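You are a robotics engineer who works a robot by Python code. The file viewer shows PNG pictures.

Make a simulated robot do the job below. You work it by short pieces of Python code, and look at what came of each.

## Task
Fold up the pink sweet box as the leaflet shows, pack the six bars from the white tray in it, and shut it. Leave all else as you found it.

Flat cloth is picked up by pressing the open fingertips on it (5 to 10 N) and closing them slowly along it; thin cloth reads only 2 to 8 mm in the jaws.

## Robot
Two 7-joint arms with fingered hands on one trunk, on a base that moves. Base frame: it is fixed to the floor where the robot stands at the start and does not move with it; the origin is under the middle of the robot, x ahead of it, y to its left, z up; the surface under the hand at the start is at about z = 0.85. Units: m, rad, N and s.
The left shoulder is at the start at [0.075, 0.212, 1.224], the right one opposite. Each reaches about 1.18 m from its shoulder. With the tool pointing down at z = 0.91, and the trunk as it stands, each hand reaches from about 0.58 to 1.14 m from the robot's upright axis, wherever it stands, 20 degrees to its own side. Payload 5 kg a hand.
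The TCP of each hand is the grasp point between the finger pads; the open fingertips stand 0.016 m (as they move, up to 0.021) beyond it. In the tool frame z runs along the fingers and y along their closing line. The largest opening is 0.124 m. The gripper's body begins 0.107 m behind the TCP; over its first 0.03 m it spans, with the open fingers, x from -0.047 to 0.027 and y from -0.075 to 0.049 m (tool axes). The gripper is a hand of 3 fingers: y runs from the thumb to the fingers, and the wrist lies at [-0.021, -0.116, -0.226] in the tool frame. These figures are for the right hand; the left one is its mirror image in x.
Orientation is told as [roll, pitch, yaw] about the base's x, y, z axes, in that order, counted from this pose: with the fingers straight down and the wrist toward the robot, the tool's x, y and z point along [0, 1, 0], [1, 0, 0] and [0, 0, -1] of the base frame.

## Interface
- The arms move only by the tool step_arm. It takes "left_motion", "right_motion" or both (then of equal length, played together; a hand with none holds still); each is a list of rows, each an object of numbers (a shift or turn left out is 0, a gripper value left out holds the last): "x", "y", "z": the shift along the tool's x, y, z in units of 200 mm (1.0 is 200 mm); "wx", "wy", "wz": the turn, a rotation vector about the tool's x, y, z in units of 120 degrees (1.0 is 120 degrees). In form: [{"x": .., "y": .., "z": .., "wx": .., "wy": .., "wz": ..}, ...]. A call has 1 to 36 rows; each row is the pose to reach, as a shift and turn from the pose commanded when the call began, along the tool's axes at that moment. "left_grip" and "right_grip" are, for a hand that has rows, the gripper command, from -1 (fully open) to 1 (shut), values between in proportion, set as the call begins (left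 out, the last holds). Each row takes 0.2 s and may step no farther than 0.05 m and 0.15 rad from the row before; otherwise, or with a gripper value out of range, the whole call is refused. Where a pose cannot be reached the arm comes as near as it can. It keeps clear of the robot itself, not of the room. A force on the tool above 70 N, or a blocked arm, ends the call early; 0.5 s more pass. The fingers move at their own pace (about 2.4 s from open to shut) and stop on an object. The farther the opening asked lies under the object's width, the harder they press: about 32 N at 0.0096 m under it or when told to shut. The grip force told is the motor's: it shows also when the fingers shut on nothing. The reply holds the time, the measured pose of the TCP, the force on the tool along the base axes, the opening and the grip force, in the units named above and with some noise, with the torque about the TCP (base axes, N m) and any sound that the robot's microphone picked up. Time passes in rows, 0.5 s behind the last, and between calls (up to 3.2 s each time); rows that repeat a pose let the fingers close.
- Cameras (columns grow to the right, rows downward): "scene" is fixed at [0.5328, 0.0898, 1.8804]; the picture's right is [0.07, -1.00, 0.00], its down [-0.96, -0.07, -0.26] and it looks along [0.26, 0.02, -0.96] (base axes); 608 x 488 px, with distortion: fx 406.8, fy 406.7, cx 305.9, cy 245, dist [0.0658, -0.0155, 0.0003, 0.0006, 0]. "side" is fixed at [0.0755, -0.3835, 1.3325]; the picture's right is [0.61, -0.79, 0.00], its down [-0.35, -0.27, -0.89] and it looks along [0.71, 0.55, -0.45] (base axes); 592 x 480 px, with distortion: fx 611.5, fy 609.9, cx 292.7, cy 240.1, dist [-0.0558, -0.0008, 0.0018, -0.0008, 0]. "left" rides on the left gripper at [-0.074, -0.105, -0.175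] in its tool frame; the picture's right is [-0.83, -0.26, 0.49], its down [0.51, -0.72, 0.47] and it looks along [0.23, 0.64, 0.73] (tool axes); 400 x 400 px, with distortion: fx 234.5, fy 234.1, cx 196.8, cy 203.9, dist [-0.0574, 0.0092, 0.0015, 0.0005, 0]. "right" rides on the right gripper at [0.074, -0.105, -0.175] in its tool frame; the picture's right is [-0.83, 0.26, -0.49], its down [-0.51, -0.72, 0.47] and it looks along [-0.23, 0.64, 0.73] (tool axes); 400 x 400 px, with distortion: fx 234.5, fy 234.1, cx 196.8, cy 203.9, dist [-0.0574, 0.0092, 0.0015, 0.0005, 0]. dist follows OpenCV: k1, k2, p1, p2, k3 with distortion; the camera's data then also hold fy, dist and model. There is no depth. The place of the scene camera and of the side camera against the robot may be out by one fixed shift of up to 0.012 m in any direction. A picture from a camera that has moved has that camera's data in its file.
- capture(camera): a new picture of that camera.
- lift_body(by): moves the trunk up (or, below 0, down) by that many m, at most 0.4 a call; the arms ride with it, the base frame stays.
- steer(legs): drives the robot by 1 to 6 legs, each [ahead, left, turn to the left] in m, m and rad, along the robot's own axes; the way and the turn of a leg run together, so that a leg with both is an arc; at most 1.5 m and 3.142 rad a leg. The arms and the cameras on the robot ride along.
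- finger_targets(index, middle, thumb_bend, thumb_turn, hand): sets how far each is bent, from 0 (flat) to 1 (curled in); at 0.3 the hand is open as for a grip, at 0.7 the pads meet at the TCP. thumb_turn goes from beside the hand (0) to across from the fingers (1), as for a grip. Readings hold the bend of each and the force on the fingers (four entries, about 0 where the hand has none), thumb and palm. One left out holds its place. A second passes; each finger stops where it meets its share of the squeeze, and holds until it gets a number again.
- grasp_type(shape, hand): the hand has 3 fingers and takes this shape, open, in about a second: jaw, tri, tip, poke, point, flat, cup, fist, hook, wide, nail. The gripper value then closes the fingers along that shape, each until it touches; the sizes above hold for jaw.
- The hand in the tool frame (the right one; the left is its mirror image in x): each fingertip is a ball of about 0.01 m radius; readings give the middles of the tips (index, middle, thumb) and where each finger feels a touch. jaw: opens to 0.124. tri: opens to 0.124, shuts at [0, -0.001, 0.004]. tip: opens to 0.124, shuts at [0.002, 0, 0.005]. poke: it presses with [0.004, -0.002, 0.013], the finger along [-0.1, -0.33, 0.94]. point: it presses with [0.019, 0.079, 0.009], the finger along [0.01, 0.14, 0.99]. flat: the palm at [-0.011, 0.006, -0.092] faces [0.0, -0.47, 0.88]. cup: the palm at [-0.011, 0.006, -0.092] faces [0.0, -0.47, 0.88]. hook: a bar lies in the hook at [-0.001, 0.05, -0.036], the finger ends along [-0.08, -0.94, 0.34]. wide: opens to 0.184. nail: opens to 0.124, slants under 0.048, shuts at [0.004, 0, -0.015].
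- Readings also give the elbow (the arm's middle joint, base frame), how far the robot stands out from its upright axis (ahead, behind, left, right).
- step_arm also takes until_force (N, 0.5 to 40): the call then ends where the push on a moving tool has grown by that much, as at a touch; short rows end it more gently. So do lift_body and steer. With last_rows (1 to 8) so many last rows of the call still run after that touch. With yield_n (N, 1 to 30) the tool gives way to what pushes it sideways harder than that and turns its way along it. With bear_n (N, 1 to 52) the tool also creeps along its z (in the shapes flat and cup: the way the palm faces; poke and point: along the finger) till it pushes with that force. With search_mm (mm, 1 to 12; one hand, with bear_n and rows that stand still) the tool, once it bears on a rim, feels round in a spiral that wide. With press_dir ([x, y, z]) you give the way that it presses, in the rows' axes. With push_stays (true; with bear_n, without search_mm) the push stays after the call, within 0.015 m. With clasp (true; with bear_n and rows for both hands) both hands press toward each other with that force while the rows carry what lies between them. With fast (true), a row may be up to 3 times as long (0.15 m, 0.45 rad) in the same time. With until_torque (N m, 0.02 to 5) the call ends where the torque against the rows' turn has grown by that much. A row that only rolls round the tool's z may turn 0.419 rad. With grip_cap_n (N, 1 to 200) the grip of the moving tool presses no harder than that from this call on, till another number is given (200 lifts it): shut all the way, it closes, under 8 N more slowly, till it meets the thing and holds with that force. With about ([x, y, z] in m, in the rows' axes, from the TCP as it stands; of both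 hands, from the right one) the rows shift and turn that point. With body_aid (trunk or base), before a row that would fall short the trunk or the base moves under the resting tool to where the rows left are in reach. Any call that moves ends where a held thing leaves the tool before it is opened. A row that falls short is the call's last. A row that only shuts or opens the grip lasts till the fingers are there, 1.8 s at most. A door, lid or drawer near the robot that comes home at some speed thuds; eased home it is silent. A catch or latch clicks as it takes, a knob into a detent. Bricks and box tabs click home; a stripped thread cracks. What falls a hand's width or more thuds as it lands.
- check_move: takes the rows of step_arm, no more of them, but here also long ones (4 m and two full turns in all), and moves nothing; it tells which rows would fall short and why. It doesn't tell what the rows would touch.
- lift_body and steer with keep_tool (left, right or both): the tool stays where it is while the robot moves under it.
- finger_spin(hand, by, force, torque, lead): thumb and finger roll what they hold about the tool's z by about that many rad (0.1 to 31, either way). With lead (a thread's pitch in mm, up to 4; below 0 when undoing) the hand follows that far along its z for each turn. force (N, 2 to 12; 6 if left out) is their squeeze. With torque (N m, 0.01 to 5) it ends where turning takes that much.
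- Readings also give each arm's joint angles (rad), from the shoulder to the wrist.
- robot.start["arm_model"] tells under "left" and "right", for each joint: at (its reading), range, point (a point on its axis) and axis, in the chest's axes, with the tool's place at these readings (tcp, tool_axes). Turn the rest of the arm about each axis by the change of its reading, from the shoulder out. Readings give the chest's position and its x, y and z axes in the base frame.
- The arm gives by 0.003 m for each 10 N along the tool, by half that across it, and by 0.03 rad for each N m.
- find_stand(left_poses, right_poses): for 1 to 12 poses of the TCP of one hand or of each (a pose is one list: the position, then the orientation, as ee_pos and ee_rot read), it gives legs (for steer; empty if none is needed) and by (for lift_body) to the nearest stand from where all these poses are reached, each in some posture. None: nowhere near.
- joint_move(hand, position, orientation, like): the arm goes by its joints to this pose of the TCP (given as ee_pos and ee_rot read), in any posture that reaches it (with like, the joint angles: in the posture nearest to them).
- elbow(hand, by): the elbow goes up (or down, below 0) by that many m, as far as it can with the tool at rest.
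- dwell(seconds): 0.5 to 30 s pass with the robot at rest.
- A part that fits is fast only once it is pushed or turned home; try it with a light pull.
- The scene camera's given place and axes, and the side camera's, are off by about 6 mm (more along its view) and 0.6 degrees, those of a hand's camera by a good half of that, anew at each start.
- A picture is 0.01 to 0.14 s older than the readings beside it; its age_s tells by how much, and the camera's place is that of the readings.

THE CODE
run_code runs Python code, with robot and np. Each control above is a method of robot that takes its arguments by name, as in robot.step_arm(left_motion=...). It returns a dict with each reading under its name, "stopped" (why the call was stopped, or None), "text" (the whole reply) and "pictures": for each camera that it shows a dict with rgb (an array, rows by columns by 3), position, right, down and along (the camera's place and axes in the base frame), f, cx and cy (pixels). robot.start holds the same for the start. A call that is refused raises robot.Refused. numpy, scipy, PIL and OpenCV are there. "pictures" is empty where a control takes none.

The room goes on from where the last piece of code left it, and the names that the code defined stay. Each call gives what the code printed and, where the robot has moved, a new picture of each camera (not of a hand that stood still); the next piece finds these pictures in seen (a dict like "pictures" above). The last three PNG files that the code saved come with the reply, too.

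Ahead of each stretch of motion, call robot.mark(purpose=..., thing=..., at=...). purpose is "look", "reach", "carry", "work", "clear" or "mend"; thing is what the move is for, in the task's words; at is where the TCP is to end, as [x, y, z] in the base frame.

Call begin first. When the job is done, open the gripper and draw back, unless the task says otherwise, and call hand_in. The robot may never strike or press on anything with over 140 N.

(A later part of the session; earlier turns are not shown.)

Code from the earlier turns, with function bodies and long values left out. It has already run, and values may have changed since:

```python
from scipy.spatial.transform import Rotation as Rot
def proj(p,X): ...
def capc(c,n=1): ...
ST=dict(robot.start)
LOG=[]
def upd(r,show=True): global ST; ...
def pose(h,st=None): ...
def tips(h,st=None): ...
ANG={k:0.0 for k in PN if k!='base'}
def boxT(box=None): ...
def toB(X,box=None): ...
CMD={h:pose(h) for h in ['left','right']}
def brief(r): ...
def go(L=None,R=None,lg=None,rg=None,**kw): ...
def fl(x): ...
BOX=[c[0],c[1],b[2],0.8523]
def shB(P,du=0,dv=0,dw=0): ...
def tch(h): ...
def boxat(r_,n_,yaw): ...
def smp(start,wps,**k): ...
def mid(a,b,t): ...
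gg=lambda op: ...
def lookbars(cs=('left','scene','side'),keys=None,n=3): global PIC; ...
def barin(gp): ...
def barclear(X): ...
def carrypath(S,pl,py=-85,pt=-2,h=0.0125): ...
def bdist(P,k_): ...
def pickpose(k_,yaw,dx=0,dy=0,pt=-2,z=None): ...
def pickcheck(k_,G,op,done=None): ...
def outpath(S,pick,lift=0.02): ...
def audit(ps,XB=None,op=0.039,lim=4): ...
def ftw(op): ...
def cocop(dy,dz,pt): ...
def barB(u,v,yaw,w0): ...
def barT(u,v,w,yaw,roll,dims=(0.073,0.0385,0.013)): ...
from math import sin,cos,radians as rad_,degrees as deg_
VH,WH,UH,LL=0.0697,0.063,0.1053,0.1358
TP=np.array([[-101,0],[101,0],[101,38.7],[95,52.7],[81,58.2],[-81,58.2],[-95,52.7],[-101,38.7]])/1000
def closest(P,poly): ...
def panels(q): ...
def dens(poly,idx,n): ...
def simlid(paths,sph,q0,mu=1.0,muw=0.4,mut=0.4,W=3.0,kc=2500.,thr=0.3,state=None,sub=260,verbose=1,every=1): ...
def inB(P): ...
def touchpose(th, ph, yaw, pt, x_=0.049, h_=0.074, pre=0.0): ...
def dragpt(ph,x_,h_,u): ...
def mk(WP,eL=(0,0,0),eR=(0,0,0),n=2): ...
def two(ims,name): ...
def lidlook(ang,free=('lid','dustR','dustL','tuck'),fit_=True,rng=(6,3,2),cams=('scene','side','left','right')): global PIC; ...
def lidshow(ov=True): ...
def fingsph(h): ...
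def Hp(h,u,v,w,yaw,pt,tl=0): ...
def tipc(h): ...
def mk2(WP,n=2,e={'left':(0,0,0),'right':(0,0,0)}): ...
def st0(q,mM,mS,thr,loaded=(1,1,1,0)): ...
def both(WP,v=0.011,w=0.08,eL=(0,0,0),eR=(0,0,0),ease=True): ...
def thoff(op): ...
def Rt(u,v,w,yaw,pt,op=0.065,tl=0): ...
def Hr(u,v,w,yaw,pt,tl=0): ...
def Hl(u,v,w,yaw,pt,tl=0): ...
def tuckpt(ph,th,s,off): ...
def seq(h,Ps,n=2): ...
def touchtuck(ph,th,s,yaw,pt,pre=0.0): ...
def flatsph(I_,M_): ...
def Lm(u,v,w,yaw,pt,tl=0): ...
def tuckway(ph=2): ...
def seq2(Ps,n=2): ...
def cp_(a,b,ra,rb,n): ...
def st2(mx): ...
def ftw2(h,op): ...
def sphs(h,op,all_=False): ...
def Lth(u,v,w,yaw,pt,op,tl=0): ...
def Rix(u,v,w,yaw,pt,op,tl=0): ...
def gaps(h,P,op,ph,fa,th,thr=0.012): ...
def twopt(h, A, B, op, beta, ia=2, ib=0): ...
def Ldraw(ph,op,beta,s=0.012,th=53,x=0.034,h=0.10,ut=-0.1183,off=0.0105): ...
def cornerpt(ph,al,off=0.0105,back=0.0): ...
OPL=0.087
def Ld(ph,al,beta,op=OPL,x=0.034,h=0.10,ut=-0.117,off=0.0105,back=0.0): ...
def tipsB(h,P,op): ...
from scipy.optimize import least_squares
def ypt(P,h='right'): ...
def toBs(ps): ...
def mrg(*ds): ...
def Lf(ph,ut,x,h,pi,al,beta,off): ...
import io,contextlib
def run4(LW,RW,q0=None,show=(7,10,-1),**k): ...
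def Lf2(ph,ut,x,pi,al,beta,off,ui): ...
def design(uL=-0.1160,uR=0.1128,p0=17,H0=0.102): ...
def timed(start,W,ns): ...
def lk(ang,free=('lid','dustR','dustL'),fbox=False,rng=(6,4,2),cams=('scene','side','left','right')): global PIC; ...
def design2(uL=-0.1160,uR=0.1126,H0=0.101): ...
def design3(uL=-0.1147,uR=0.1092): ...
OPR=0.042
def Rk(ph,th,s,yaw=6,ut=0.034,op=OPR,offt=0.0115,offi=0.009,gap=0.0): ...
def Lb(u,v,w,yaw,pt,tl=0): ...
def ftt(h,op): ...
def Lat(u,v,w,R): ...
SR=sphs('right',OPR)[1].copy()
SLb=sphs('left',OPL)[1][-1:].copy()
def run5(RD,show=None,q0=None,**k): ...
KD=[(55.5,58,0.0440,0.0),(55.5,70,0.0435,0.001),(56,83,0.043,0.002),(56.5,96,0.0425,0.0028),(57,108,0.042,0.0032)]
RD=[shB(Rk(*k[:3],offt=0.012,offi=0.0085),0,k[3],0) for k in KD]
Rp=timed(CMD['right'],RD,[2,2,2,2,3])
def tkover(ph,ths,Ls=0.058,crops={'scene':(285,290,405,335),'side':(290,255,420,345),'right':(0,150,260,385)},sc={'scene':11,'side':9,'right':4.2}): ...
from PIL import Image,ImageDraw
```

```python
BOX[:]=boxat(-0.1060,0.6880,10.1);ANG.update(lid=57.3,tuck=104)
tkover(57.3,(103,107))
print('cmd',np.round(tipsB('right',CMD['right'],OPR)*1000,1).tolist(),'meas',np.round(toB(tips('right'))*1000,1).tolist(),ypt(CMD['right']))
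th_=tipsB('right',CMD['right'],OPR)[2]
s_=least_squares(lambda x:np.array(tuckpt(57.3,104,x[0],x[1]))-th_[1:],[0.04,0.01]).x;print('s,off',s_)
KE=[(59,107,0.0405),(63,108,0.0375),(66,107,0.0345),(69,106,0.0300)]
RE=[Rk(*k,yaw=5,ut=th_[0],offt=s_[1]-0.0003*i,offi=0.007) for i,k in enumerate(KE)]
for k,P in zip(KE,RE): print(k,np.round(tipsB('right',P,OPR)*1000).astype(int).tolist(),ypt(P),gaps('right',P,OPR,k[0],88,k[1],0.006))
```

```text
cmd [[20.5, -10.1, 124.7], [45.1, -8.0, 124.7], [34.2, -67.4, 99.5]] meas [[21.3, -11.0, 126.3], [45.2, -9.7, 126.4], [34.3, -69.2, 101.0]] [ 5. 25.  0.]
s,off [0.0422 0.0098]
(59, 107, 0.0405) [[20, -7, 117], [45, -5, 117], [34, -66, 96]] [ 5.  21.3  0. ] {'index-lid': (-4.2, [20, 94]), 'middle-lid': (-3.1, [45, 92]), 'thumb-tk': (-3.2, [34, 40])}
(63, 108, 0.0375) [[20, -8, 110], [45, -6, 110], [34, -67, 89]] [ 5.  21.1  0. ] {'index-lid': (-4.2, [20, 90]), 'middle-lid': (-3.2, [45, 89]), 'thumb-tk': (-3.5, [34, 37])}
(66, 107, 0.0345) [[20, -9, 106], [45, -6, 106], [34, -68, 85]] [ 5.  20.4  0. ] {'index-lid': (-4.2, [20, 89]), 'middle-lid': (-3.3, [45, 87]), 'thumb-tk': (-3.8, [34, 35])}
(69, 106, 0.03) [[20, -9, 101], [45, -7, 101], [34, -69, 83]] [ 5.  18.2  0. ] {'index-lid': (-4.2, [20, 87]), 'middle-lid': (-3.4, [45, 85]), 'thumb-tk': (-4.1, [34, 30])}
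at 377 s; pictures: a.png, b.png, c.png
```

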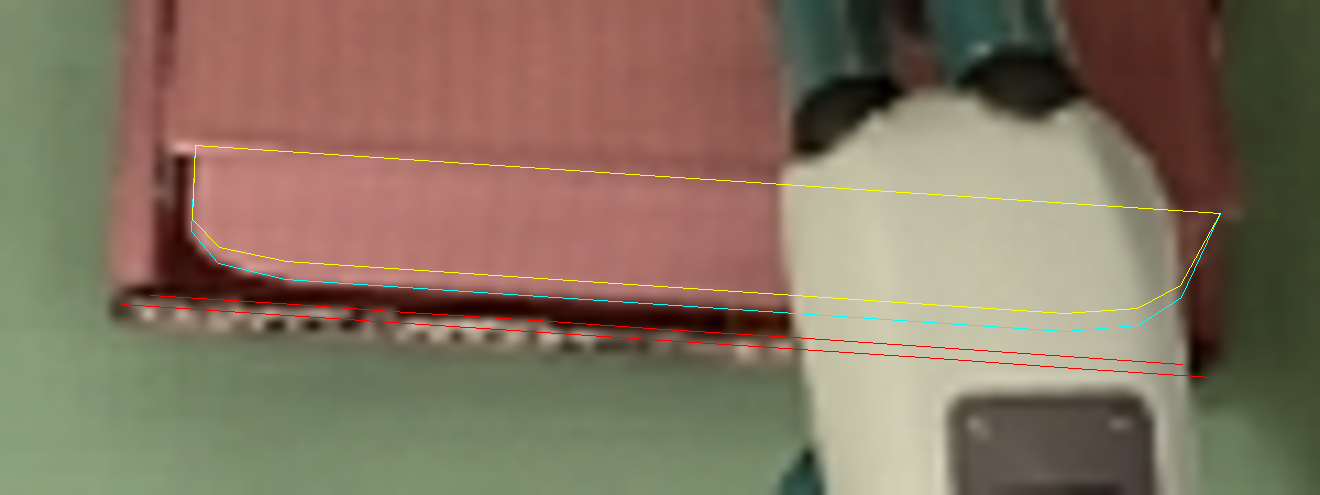

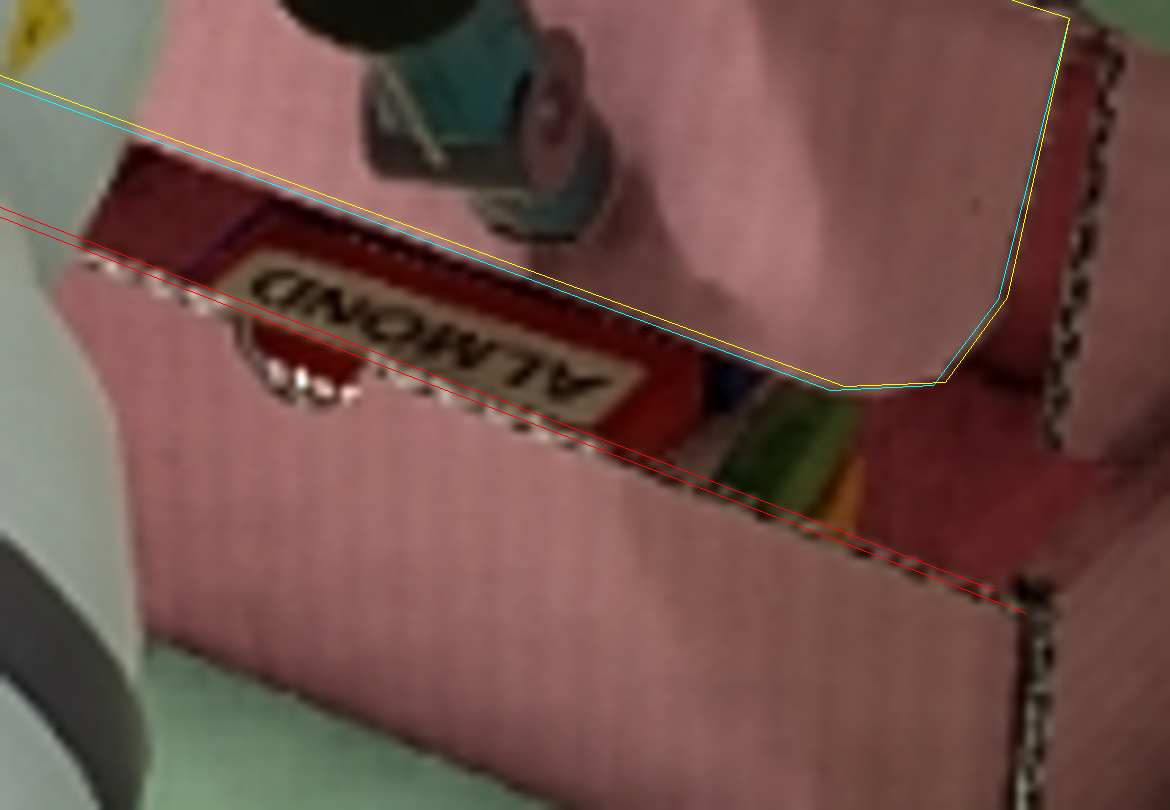

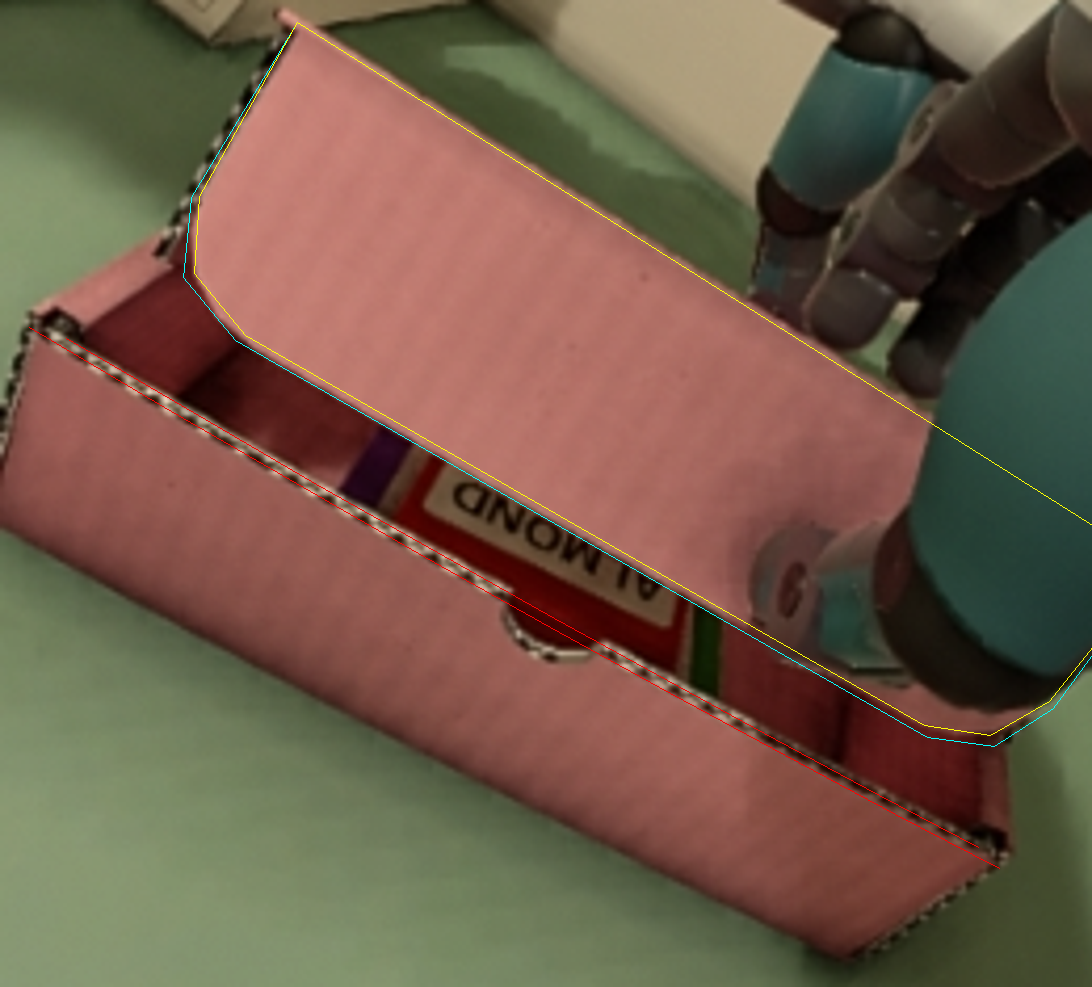

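```python
Rp=timed(CMD['right'],RE,[2,2,2,3])
robot.mark(purpose='work',thing='tuck of the pink sweet box lid, into the box',at=fl(Rp[-1][0]))
r=go(None,Rp,until_force=16);print(tch('left'),tch('right'),ST['right_fingertips'])
lk({'lid':67,'dustL':88,'dustR':88,'tuck':105},free=('lid',),fbox=False,rng=(4,3,2),cams=('scene','side','right'))
```

```text
t 379.5 stopped: None
  * left_touch: [-, -, [-0.0088, -0.0569, -0.006]]
  * right_touch: [[0.0091, 0.0246, 0.0103], [-0.0104, 0.0294, 0.0154], [-0.0012, -0.0254, 0.0066]]
  * right joints allow a turn about the tool's z of: [2.269, -3.84]
  left tipsB [[134, 74, 98], [133, 97, 99], [38, 79, 50]] F [4.5, -2.0, -0.5] ff [0.0, 0.0, 0.1, 0.1, 3.5, 0.0] op 0.0855 err [0.4 0.4 1.1] elbow rnz -0.50 0.46 1.27
  right tipsB [[21, -11, 105], [44, -8, 107], [34, -71, 87]] F [-5.1, 1.8, 7.0] ff [2.2, 5.4, 0.0, 0.1, 4.6, 0.0] op 0.0446 err [-0.7  0.1  4.6] elbow rnz 0.11 0.11 0.92
[None, None, [32.4, 70.0, 56.2]] [[20.1, -14.1, 98.5], [39.0, -6.2, 95.3], [34.7, -61.5, 85.8]] [[0.0076, 0.0297, 0.0053], [-0.015, 0.0309, 0.0041], [0.0, -0.0338, 0.003]]
box r -0.1060 n 0.6880 yaw 10.1 [0.8523] {'lid': 64.8} n 180 med res 1.71 {'sc.lid': 33, 'si.lid': 15, 'ri.lid': 31}
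at 379 s; pictures: scene, right, side, a.png, b.png, c.png
```

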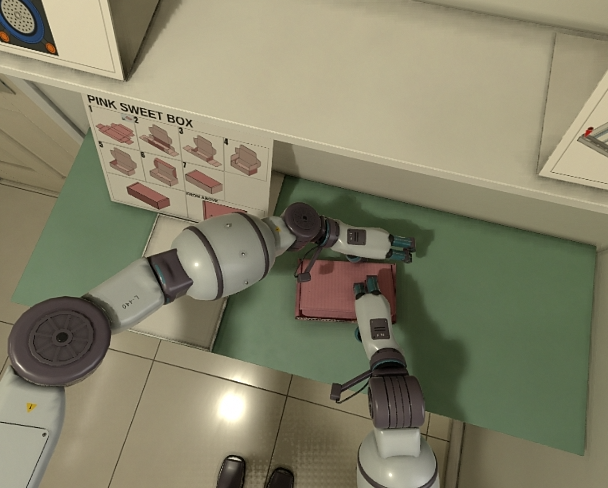

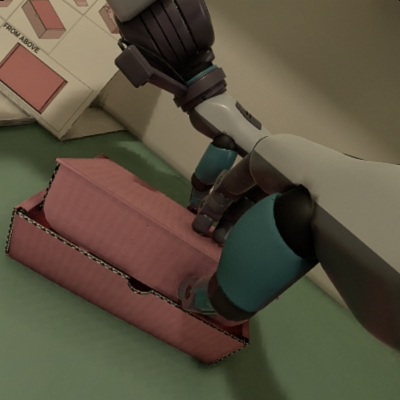

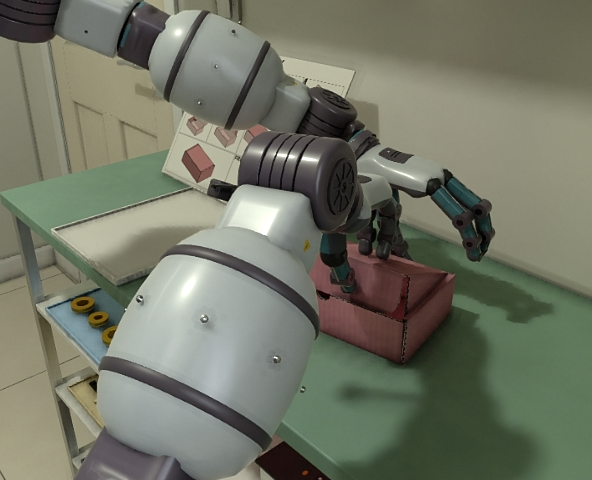

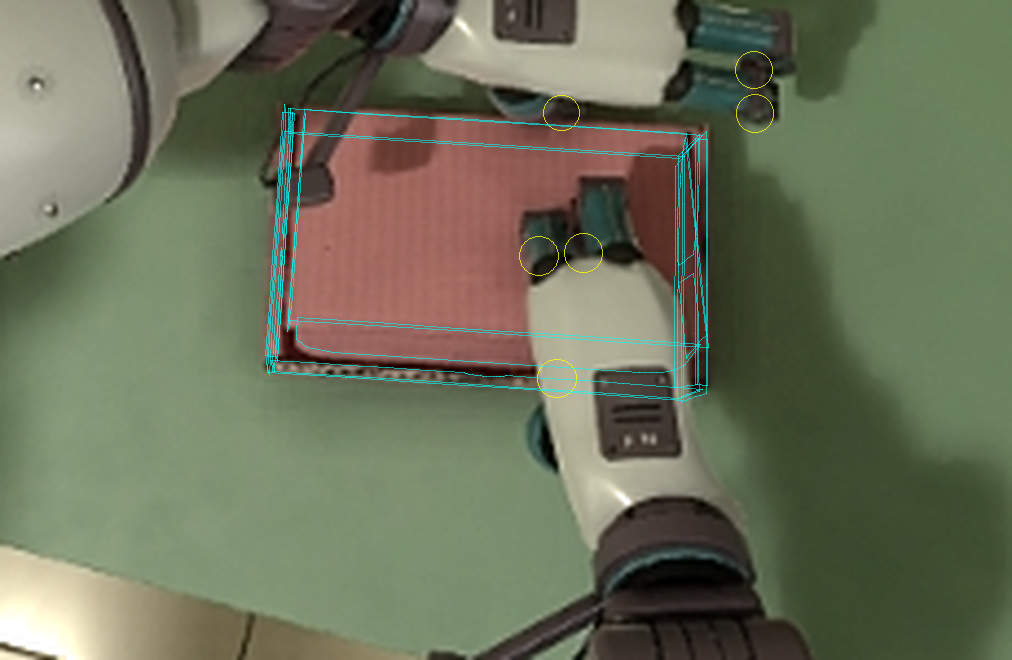

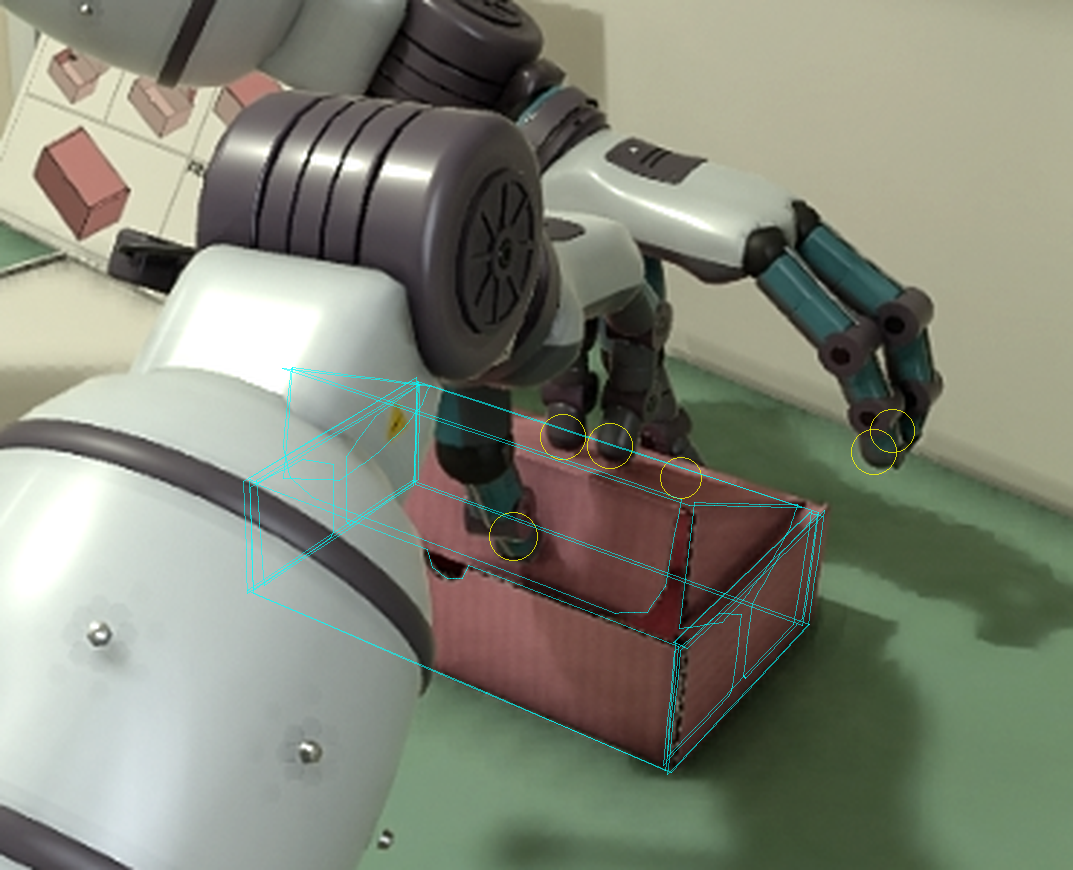

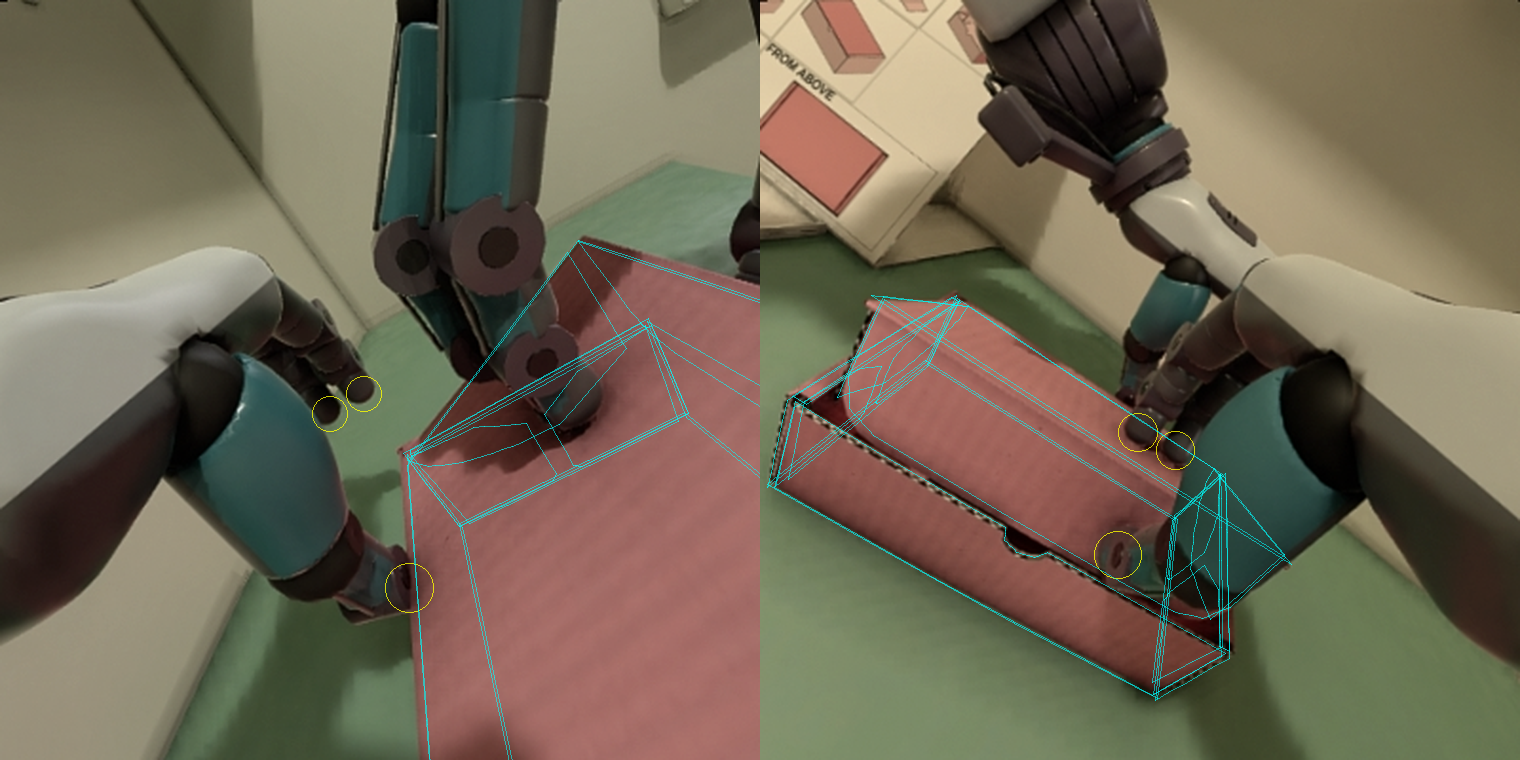

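```python
BOX[:]=boxat(-0.1058,0.6895,10.5)
tkover(65.5,(105,),crops={'scene':(285,290,405,335),'side':(300,265,425,345),'right':(0,150,260,385)})
print('cmd',np.round(tipsB('right',CMD['right'],OPR)*1000,1).tolist(),'meas',np.round(toB(tips('right'))*1000,1).tolist())
```

```text
cmd [[19.7, -10.3, 100.6], [44.3, -8.3, 100.6], [33.2, -70.2, 82.6]] meas [[20.8, -12.4, 104.9], [43.2, -9.8, 106.5], [33.3, -72.4, 86.5]]
at 379 s; pictures: a.png, b.png, c.png
```

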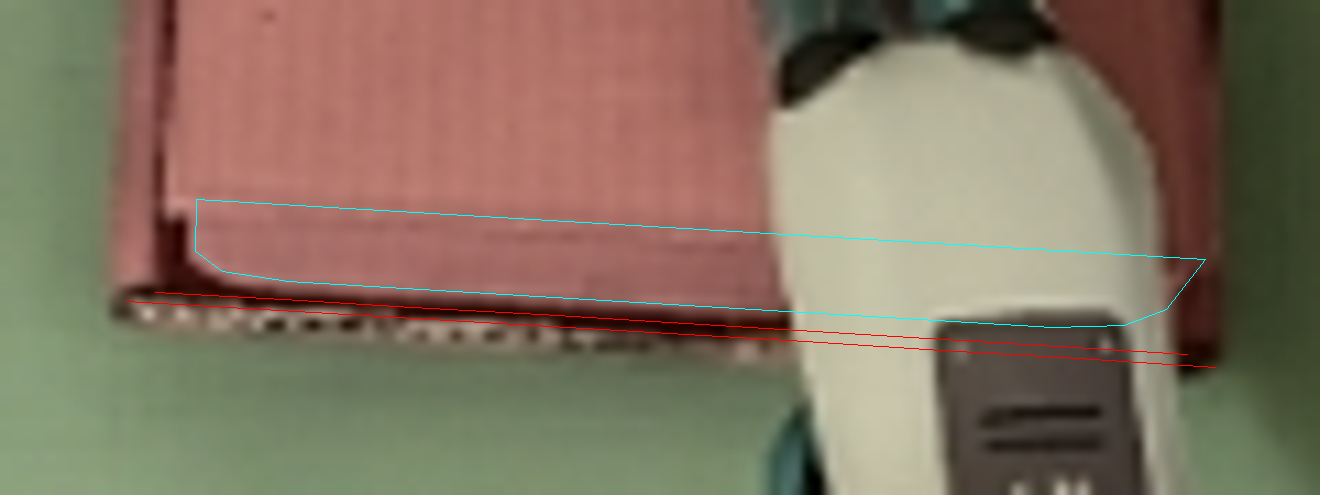

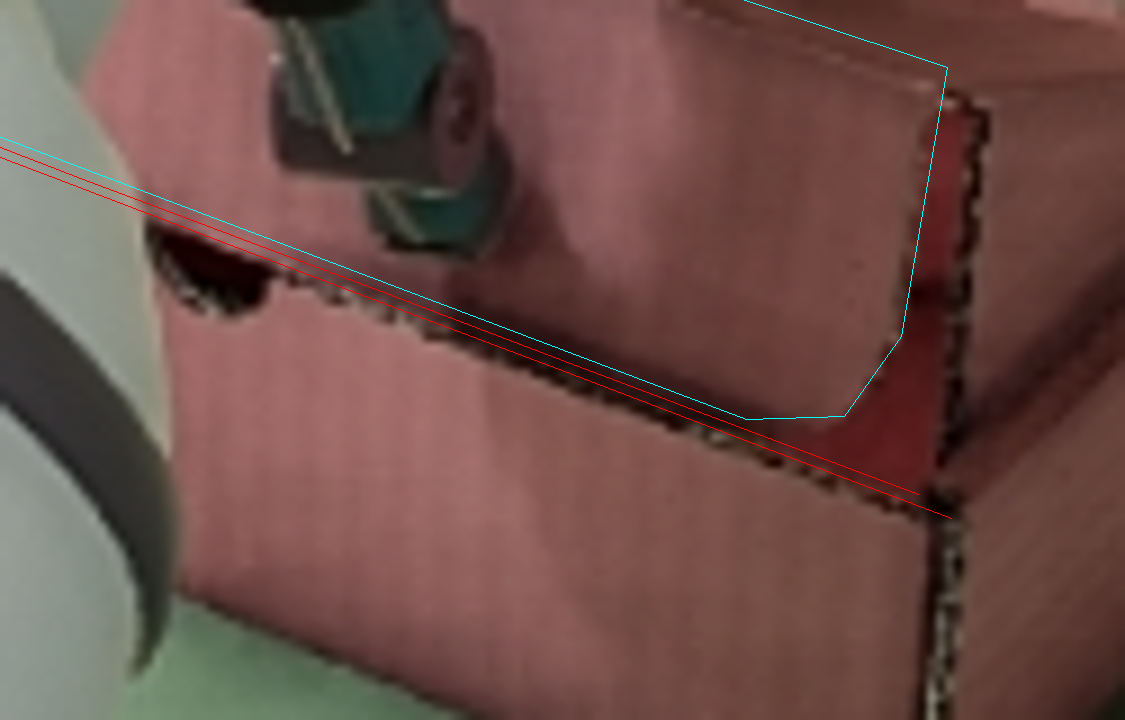

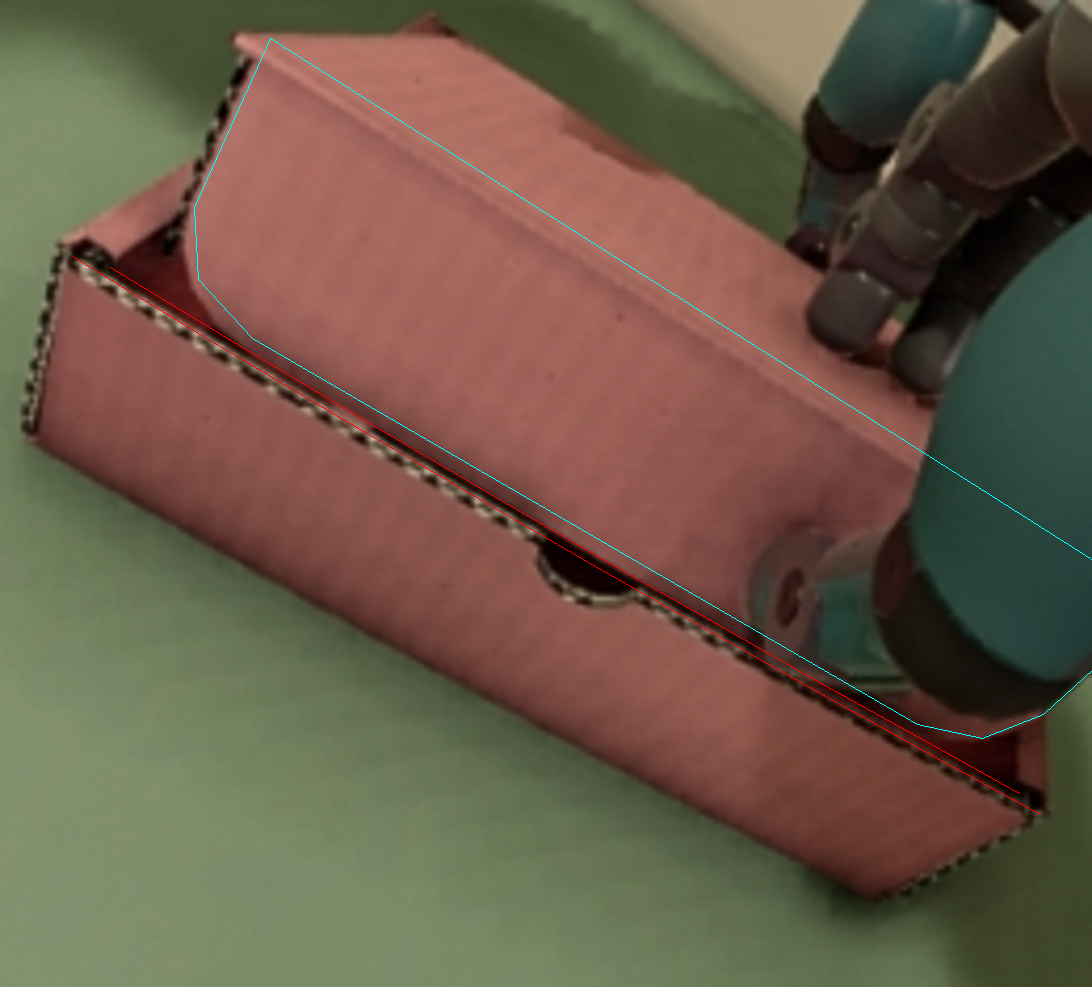

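```python
def hingeM(st,h='right'):
    p,R=pose(h,st);O,Rb=boxT();Hg=O+Rb@np.array([0,VH,WH]);F=np.array(st[h+'_force']);Tq=np.array(st[h+'_wrist_torque'])
    return np.round(F@Rb,1),round(float((Tq+np.cross(p-Hg,F))@Rb[:,0]),2)
for st in LOG[-5:]: print(st['clock'],hingeM(st),hingeM(st,'left'),st['right_finger forces'],st['right_wrist_torque'])
rr=robot.capture(camera='side');upd(rr,False);print(hingeM(ST),hingeM(ST,'left'),ST['right_finger forces'],ST['clock'])
```

```text
366.0 (array([ 1.3, -0.2, -0.3]), 0.12) (array([-1.1,  0.4,  1.7]), -0.27) [1.4, 0.0, 0.0, 0.0, 0.0, 0.0] [0.07, -0.06, -0.13]
370.0 (array([ 1.1, -0.3,  1.4]), -0.18) (array([-2.3,  0.3,  0.3]), -0.06) [0.4, 0.1, 0.0, 0.0, 0.9, 0.0] [-0.01, 0.02, -0.05]
374.5 (array([0.3, 0.5, 1.2]), -0.2) (array([0.3, 0.1, 0.2]), 0.03) [0.4, 0.1, 0.1, 0.0, 1.0, 0.0] [-0.04, 0.0, 0.02]
377.2 (array([ 0.6, -4.2,  4.1]), -0.37) (array([0.7, 2.1, 2.1]), -0.0) [0.0, 0.0, 0.1, 0.0, 4.7, 0.0] [-0.01, 0.14, 0.02]
379.5 (array([-1.9, -5.1,  7. ]), -0.37) (array([ 2.1,  4.5, -0.5]), 0.01) [2.2, 5.4, 0.0, 0.1, 4.6, 0.0] [-0.04, -0.22, 0.04]
(array([-1.9, -5.1,  7. ]), -0.37) (array([ 2.1,  4.5, -0.5]), 0.01) [2.2, 5.4, 0.0, 0.1, 4.6, 0.0] 379.5
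at 379 s; pictures: none, as the robot has not moved
```

```python
def rotH(P,deg):
    O,Rb=boxT();Hg=O+Rb@np.array([0,VH,WH]);Q=Rot.from_rotvec(Rb[:,0]*rad_(deg)).as_matrix();return (Hg+Q@(P[0]-Hg),Q@P[1])
P1=rotH(CMD['right'],2.4);print(np.round(tipsB('right',P1,OPR)*1000,1).tolist(),ST['right_bend'])
Rp=timed(CMD['right'],[P1],[2])
r=go(None,Rp,until_force=14);print(tch('right'),hingeM(ST))
PIC={c:capc(c,3) for c in('scene','side','right')}
tkover(69,(105,),crops={'side':(300,265,425,345),'right':(0,150,260,385)})
```

```text
[[19.7, -11.8, 97.2], [44.3, -9.8, 97.3], [33.2, -70.9, 76.7]] [0.57, 0.56, 0.55, 1.0]
t 380.4 stopped: None
  * left_touch: [-, -, [-0.0093, -0.0571, -0.0061]]
  * right_touch: [[0.0108, 0.0276, 0.0144], [-0.0099, 0.0289, 0.0155], [0.0004, -0.0266, 0.0068]]
  * right joints allow a turn about the tool's z of: [2.443, -3.84]
  left tipsB [[134, 72, 98], [133, 96, 99], [38, 78, 49]] F [2.4, -0.6, 0.8] ff [0.1, 0.0, 0.1, 0.0, 3.5, 0.0] op 0.0899 err [0.9 0.7 1.4] elbow rnz -0.50 0.45 1.27
  right tipsB [[18, -15, 99], [43, -12, 101], [32, -74, 78]] F [-4.6, 1.7, 4.6] ff [4.5, 2.4, 0.0, 0.0, 5.2, 0.1] op 0.0446 err [-1.2  1.3  2.5] elbow rnz 0.11 0.10 0.91
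[[16.3, -13.1, 90.1], [36.8, -9.9, 89.7], [31.0, -65.4, 77.6]] (array([-1.8, -4.6,  4.6]), -0.19)
at 380 s; pictures: scene, right, left, side, a.png, b.png
```

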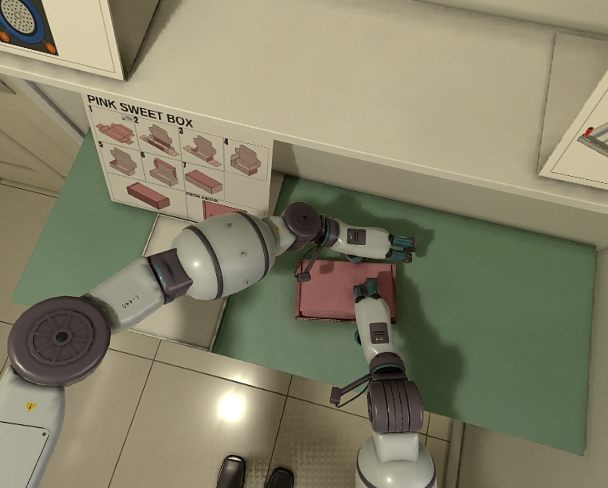

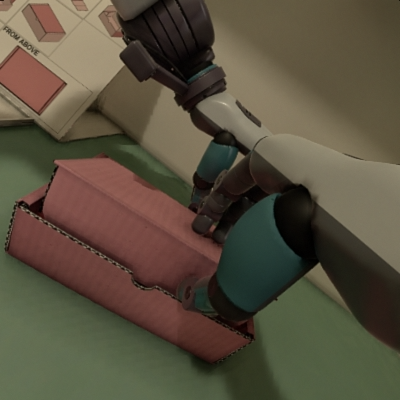

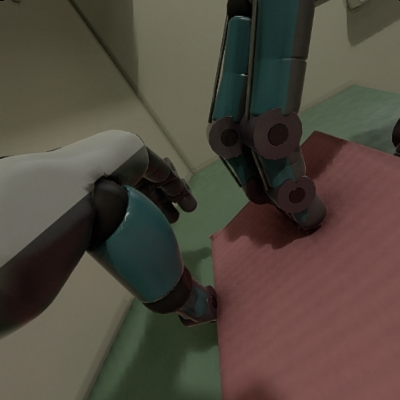

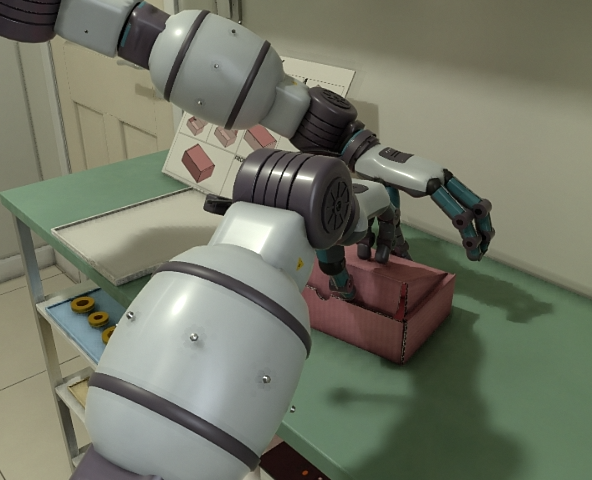

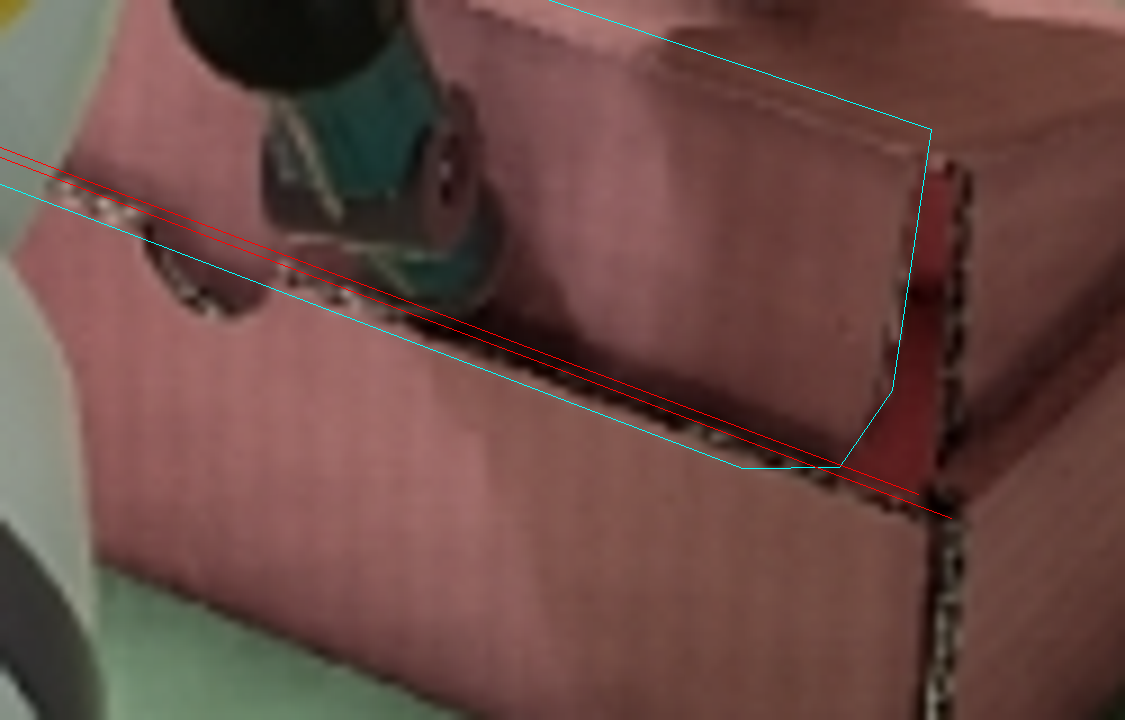

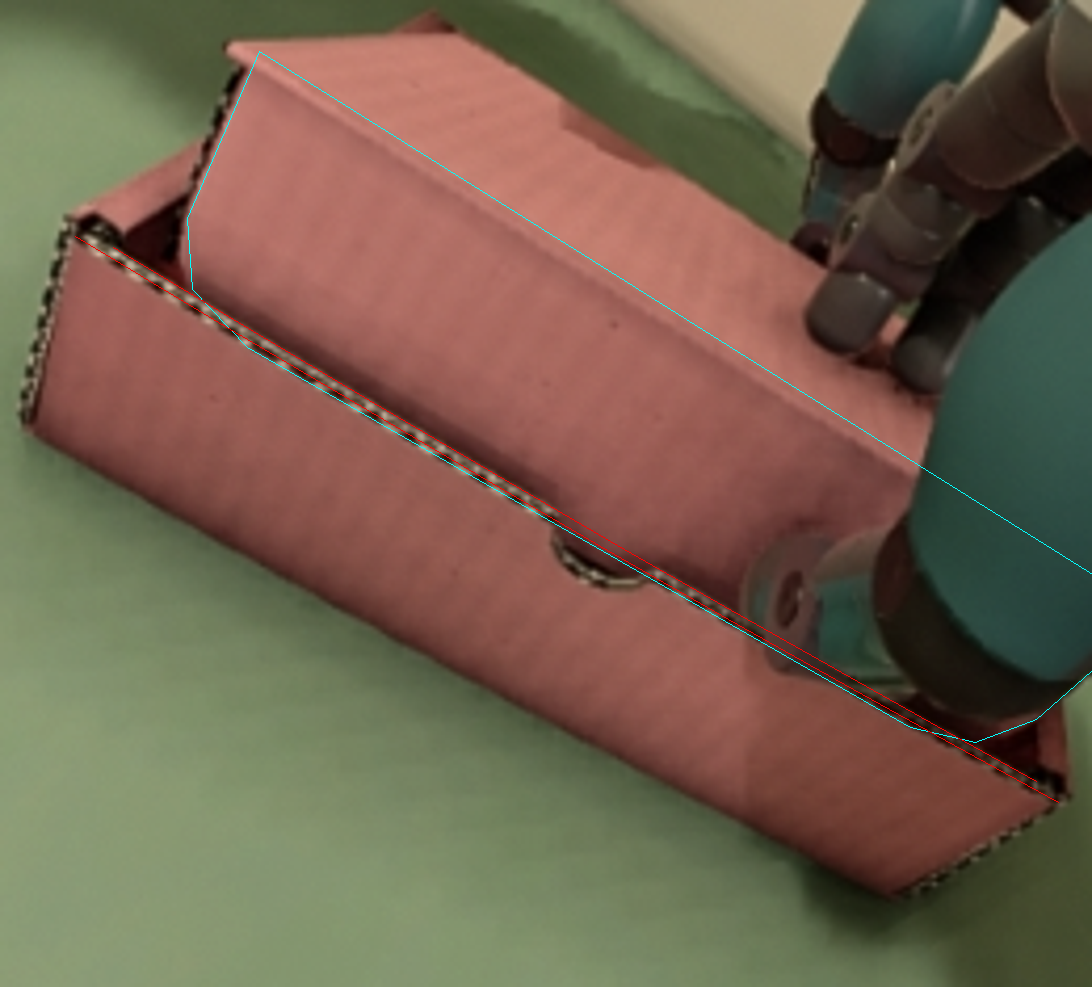

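```python
r=robot.finger_targets(thumb_bend=0.36,hand='right');upd(r,False);brief(r);print(hingeM(ST),ST['right_fingertips'],ST['right_bend'],tch('right'))
lk({'lid':70.5,'dustL':88,'dustR':88,'tuck':100},free=('lid',),fbox=False,rng=(4,3,2),cams=('scene','side','right'))
```

```text
t 381.8 stopped: None
  * left_mean force: [2.1, -0.16, 0.24]
  * left_touch: [-, -, [-0.0126, -0.0583, -0.0078]]
  * right_mean force: [-0.89, 0.24, 2.36]
  * right_touch: [[0.009, 0.0256, 0.0119], -, -]
  left tipsB [[135, 71, 98], [134, 94, 99], [38, 75, 48]] F [1.4, -0.1, 0.1] ff [0.0, 0.0, 0.0, 0.0, 0.9, 0.0] op 0.0894 err [-0.6 -0.7  1.1] elbow rnz -0.50 0.45 1.27
  right tipsB [[20, -12, 98], [44, -10, 100], [41, -101, 67]] F [-0.3, -1.0, 1.4] ff [1.5, 0.0, 0.1, 0.0, 0.0, 0.0] op 0.0801 err [ 0.1 -0.1  1.3] elbow rnz 0.11 0.10 0.91
(array([ 1. , -0.3,  1.4]), -0.1) [[0.0088, 0.0303, 0.0057], [-0.0158, 0.0317, 0.0039], [-0.0053, -0.0652, 0.0025]] [0.57, 0.56, 0.36, 1.0] [[19.8, -14.5, 90.3], None, None]
box r -0.1058 n 0.6895 yaw 10.5 [0.8523] {'lid': 68.4} n 165 med res 1.12 {'sc.lid': 31, 'si.lid': 12, 'ri.lid': 30}
at 382 s; pictures: scene, right, side, a.png, b.png, c.png
```

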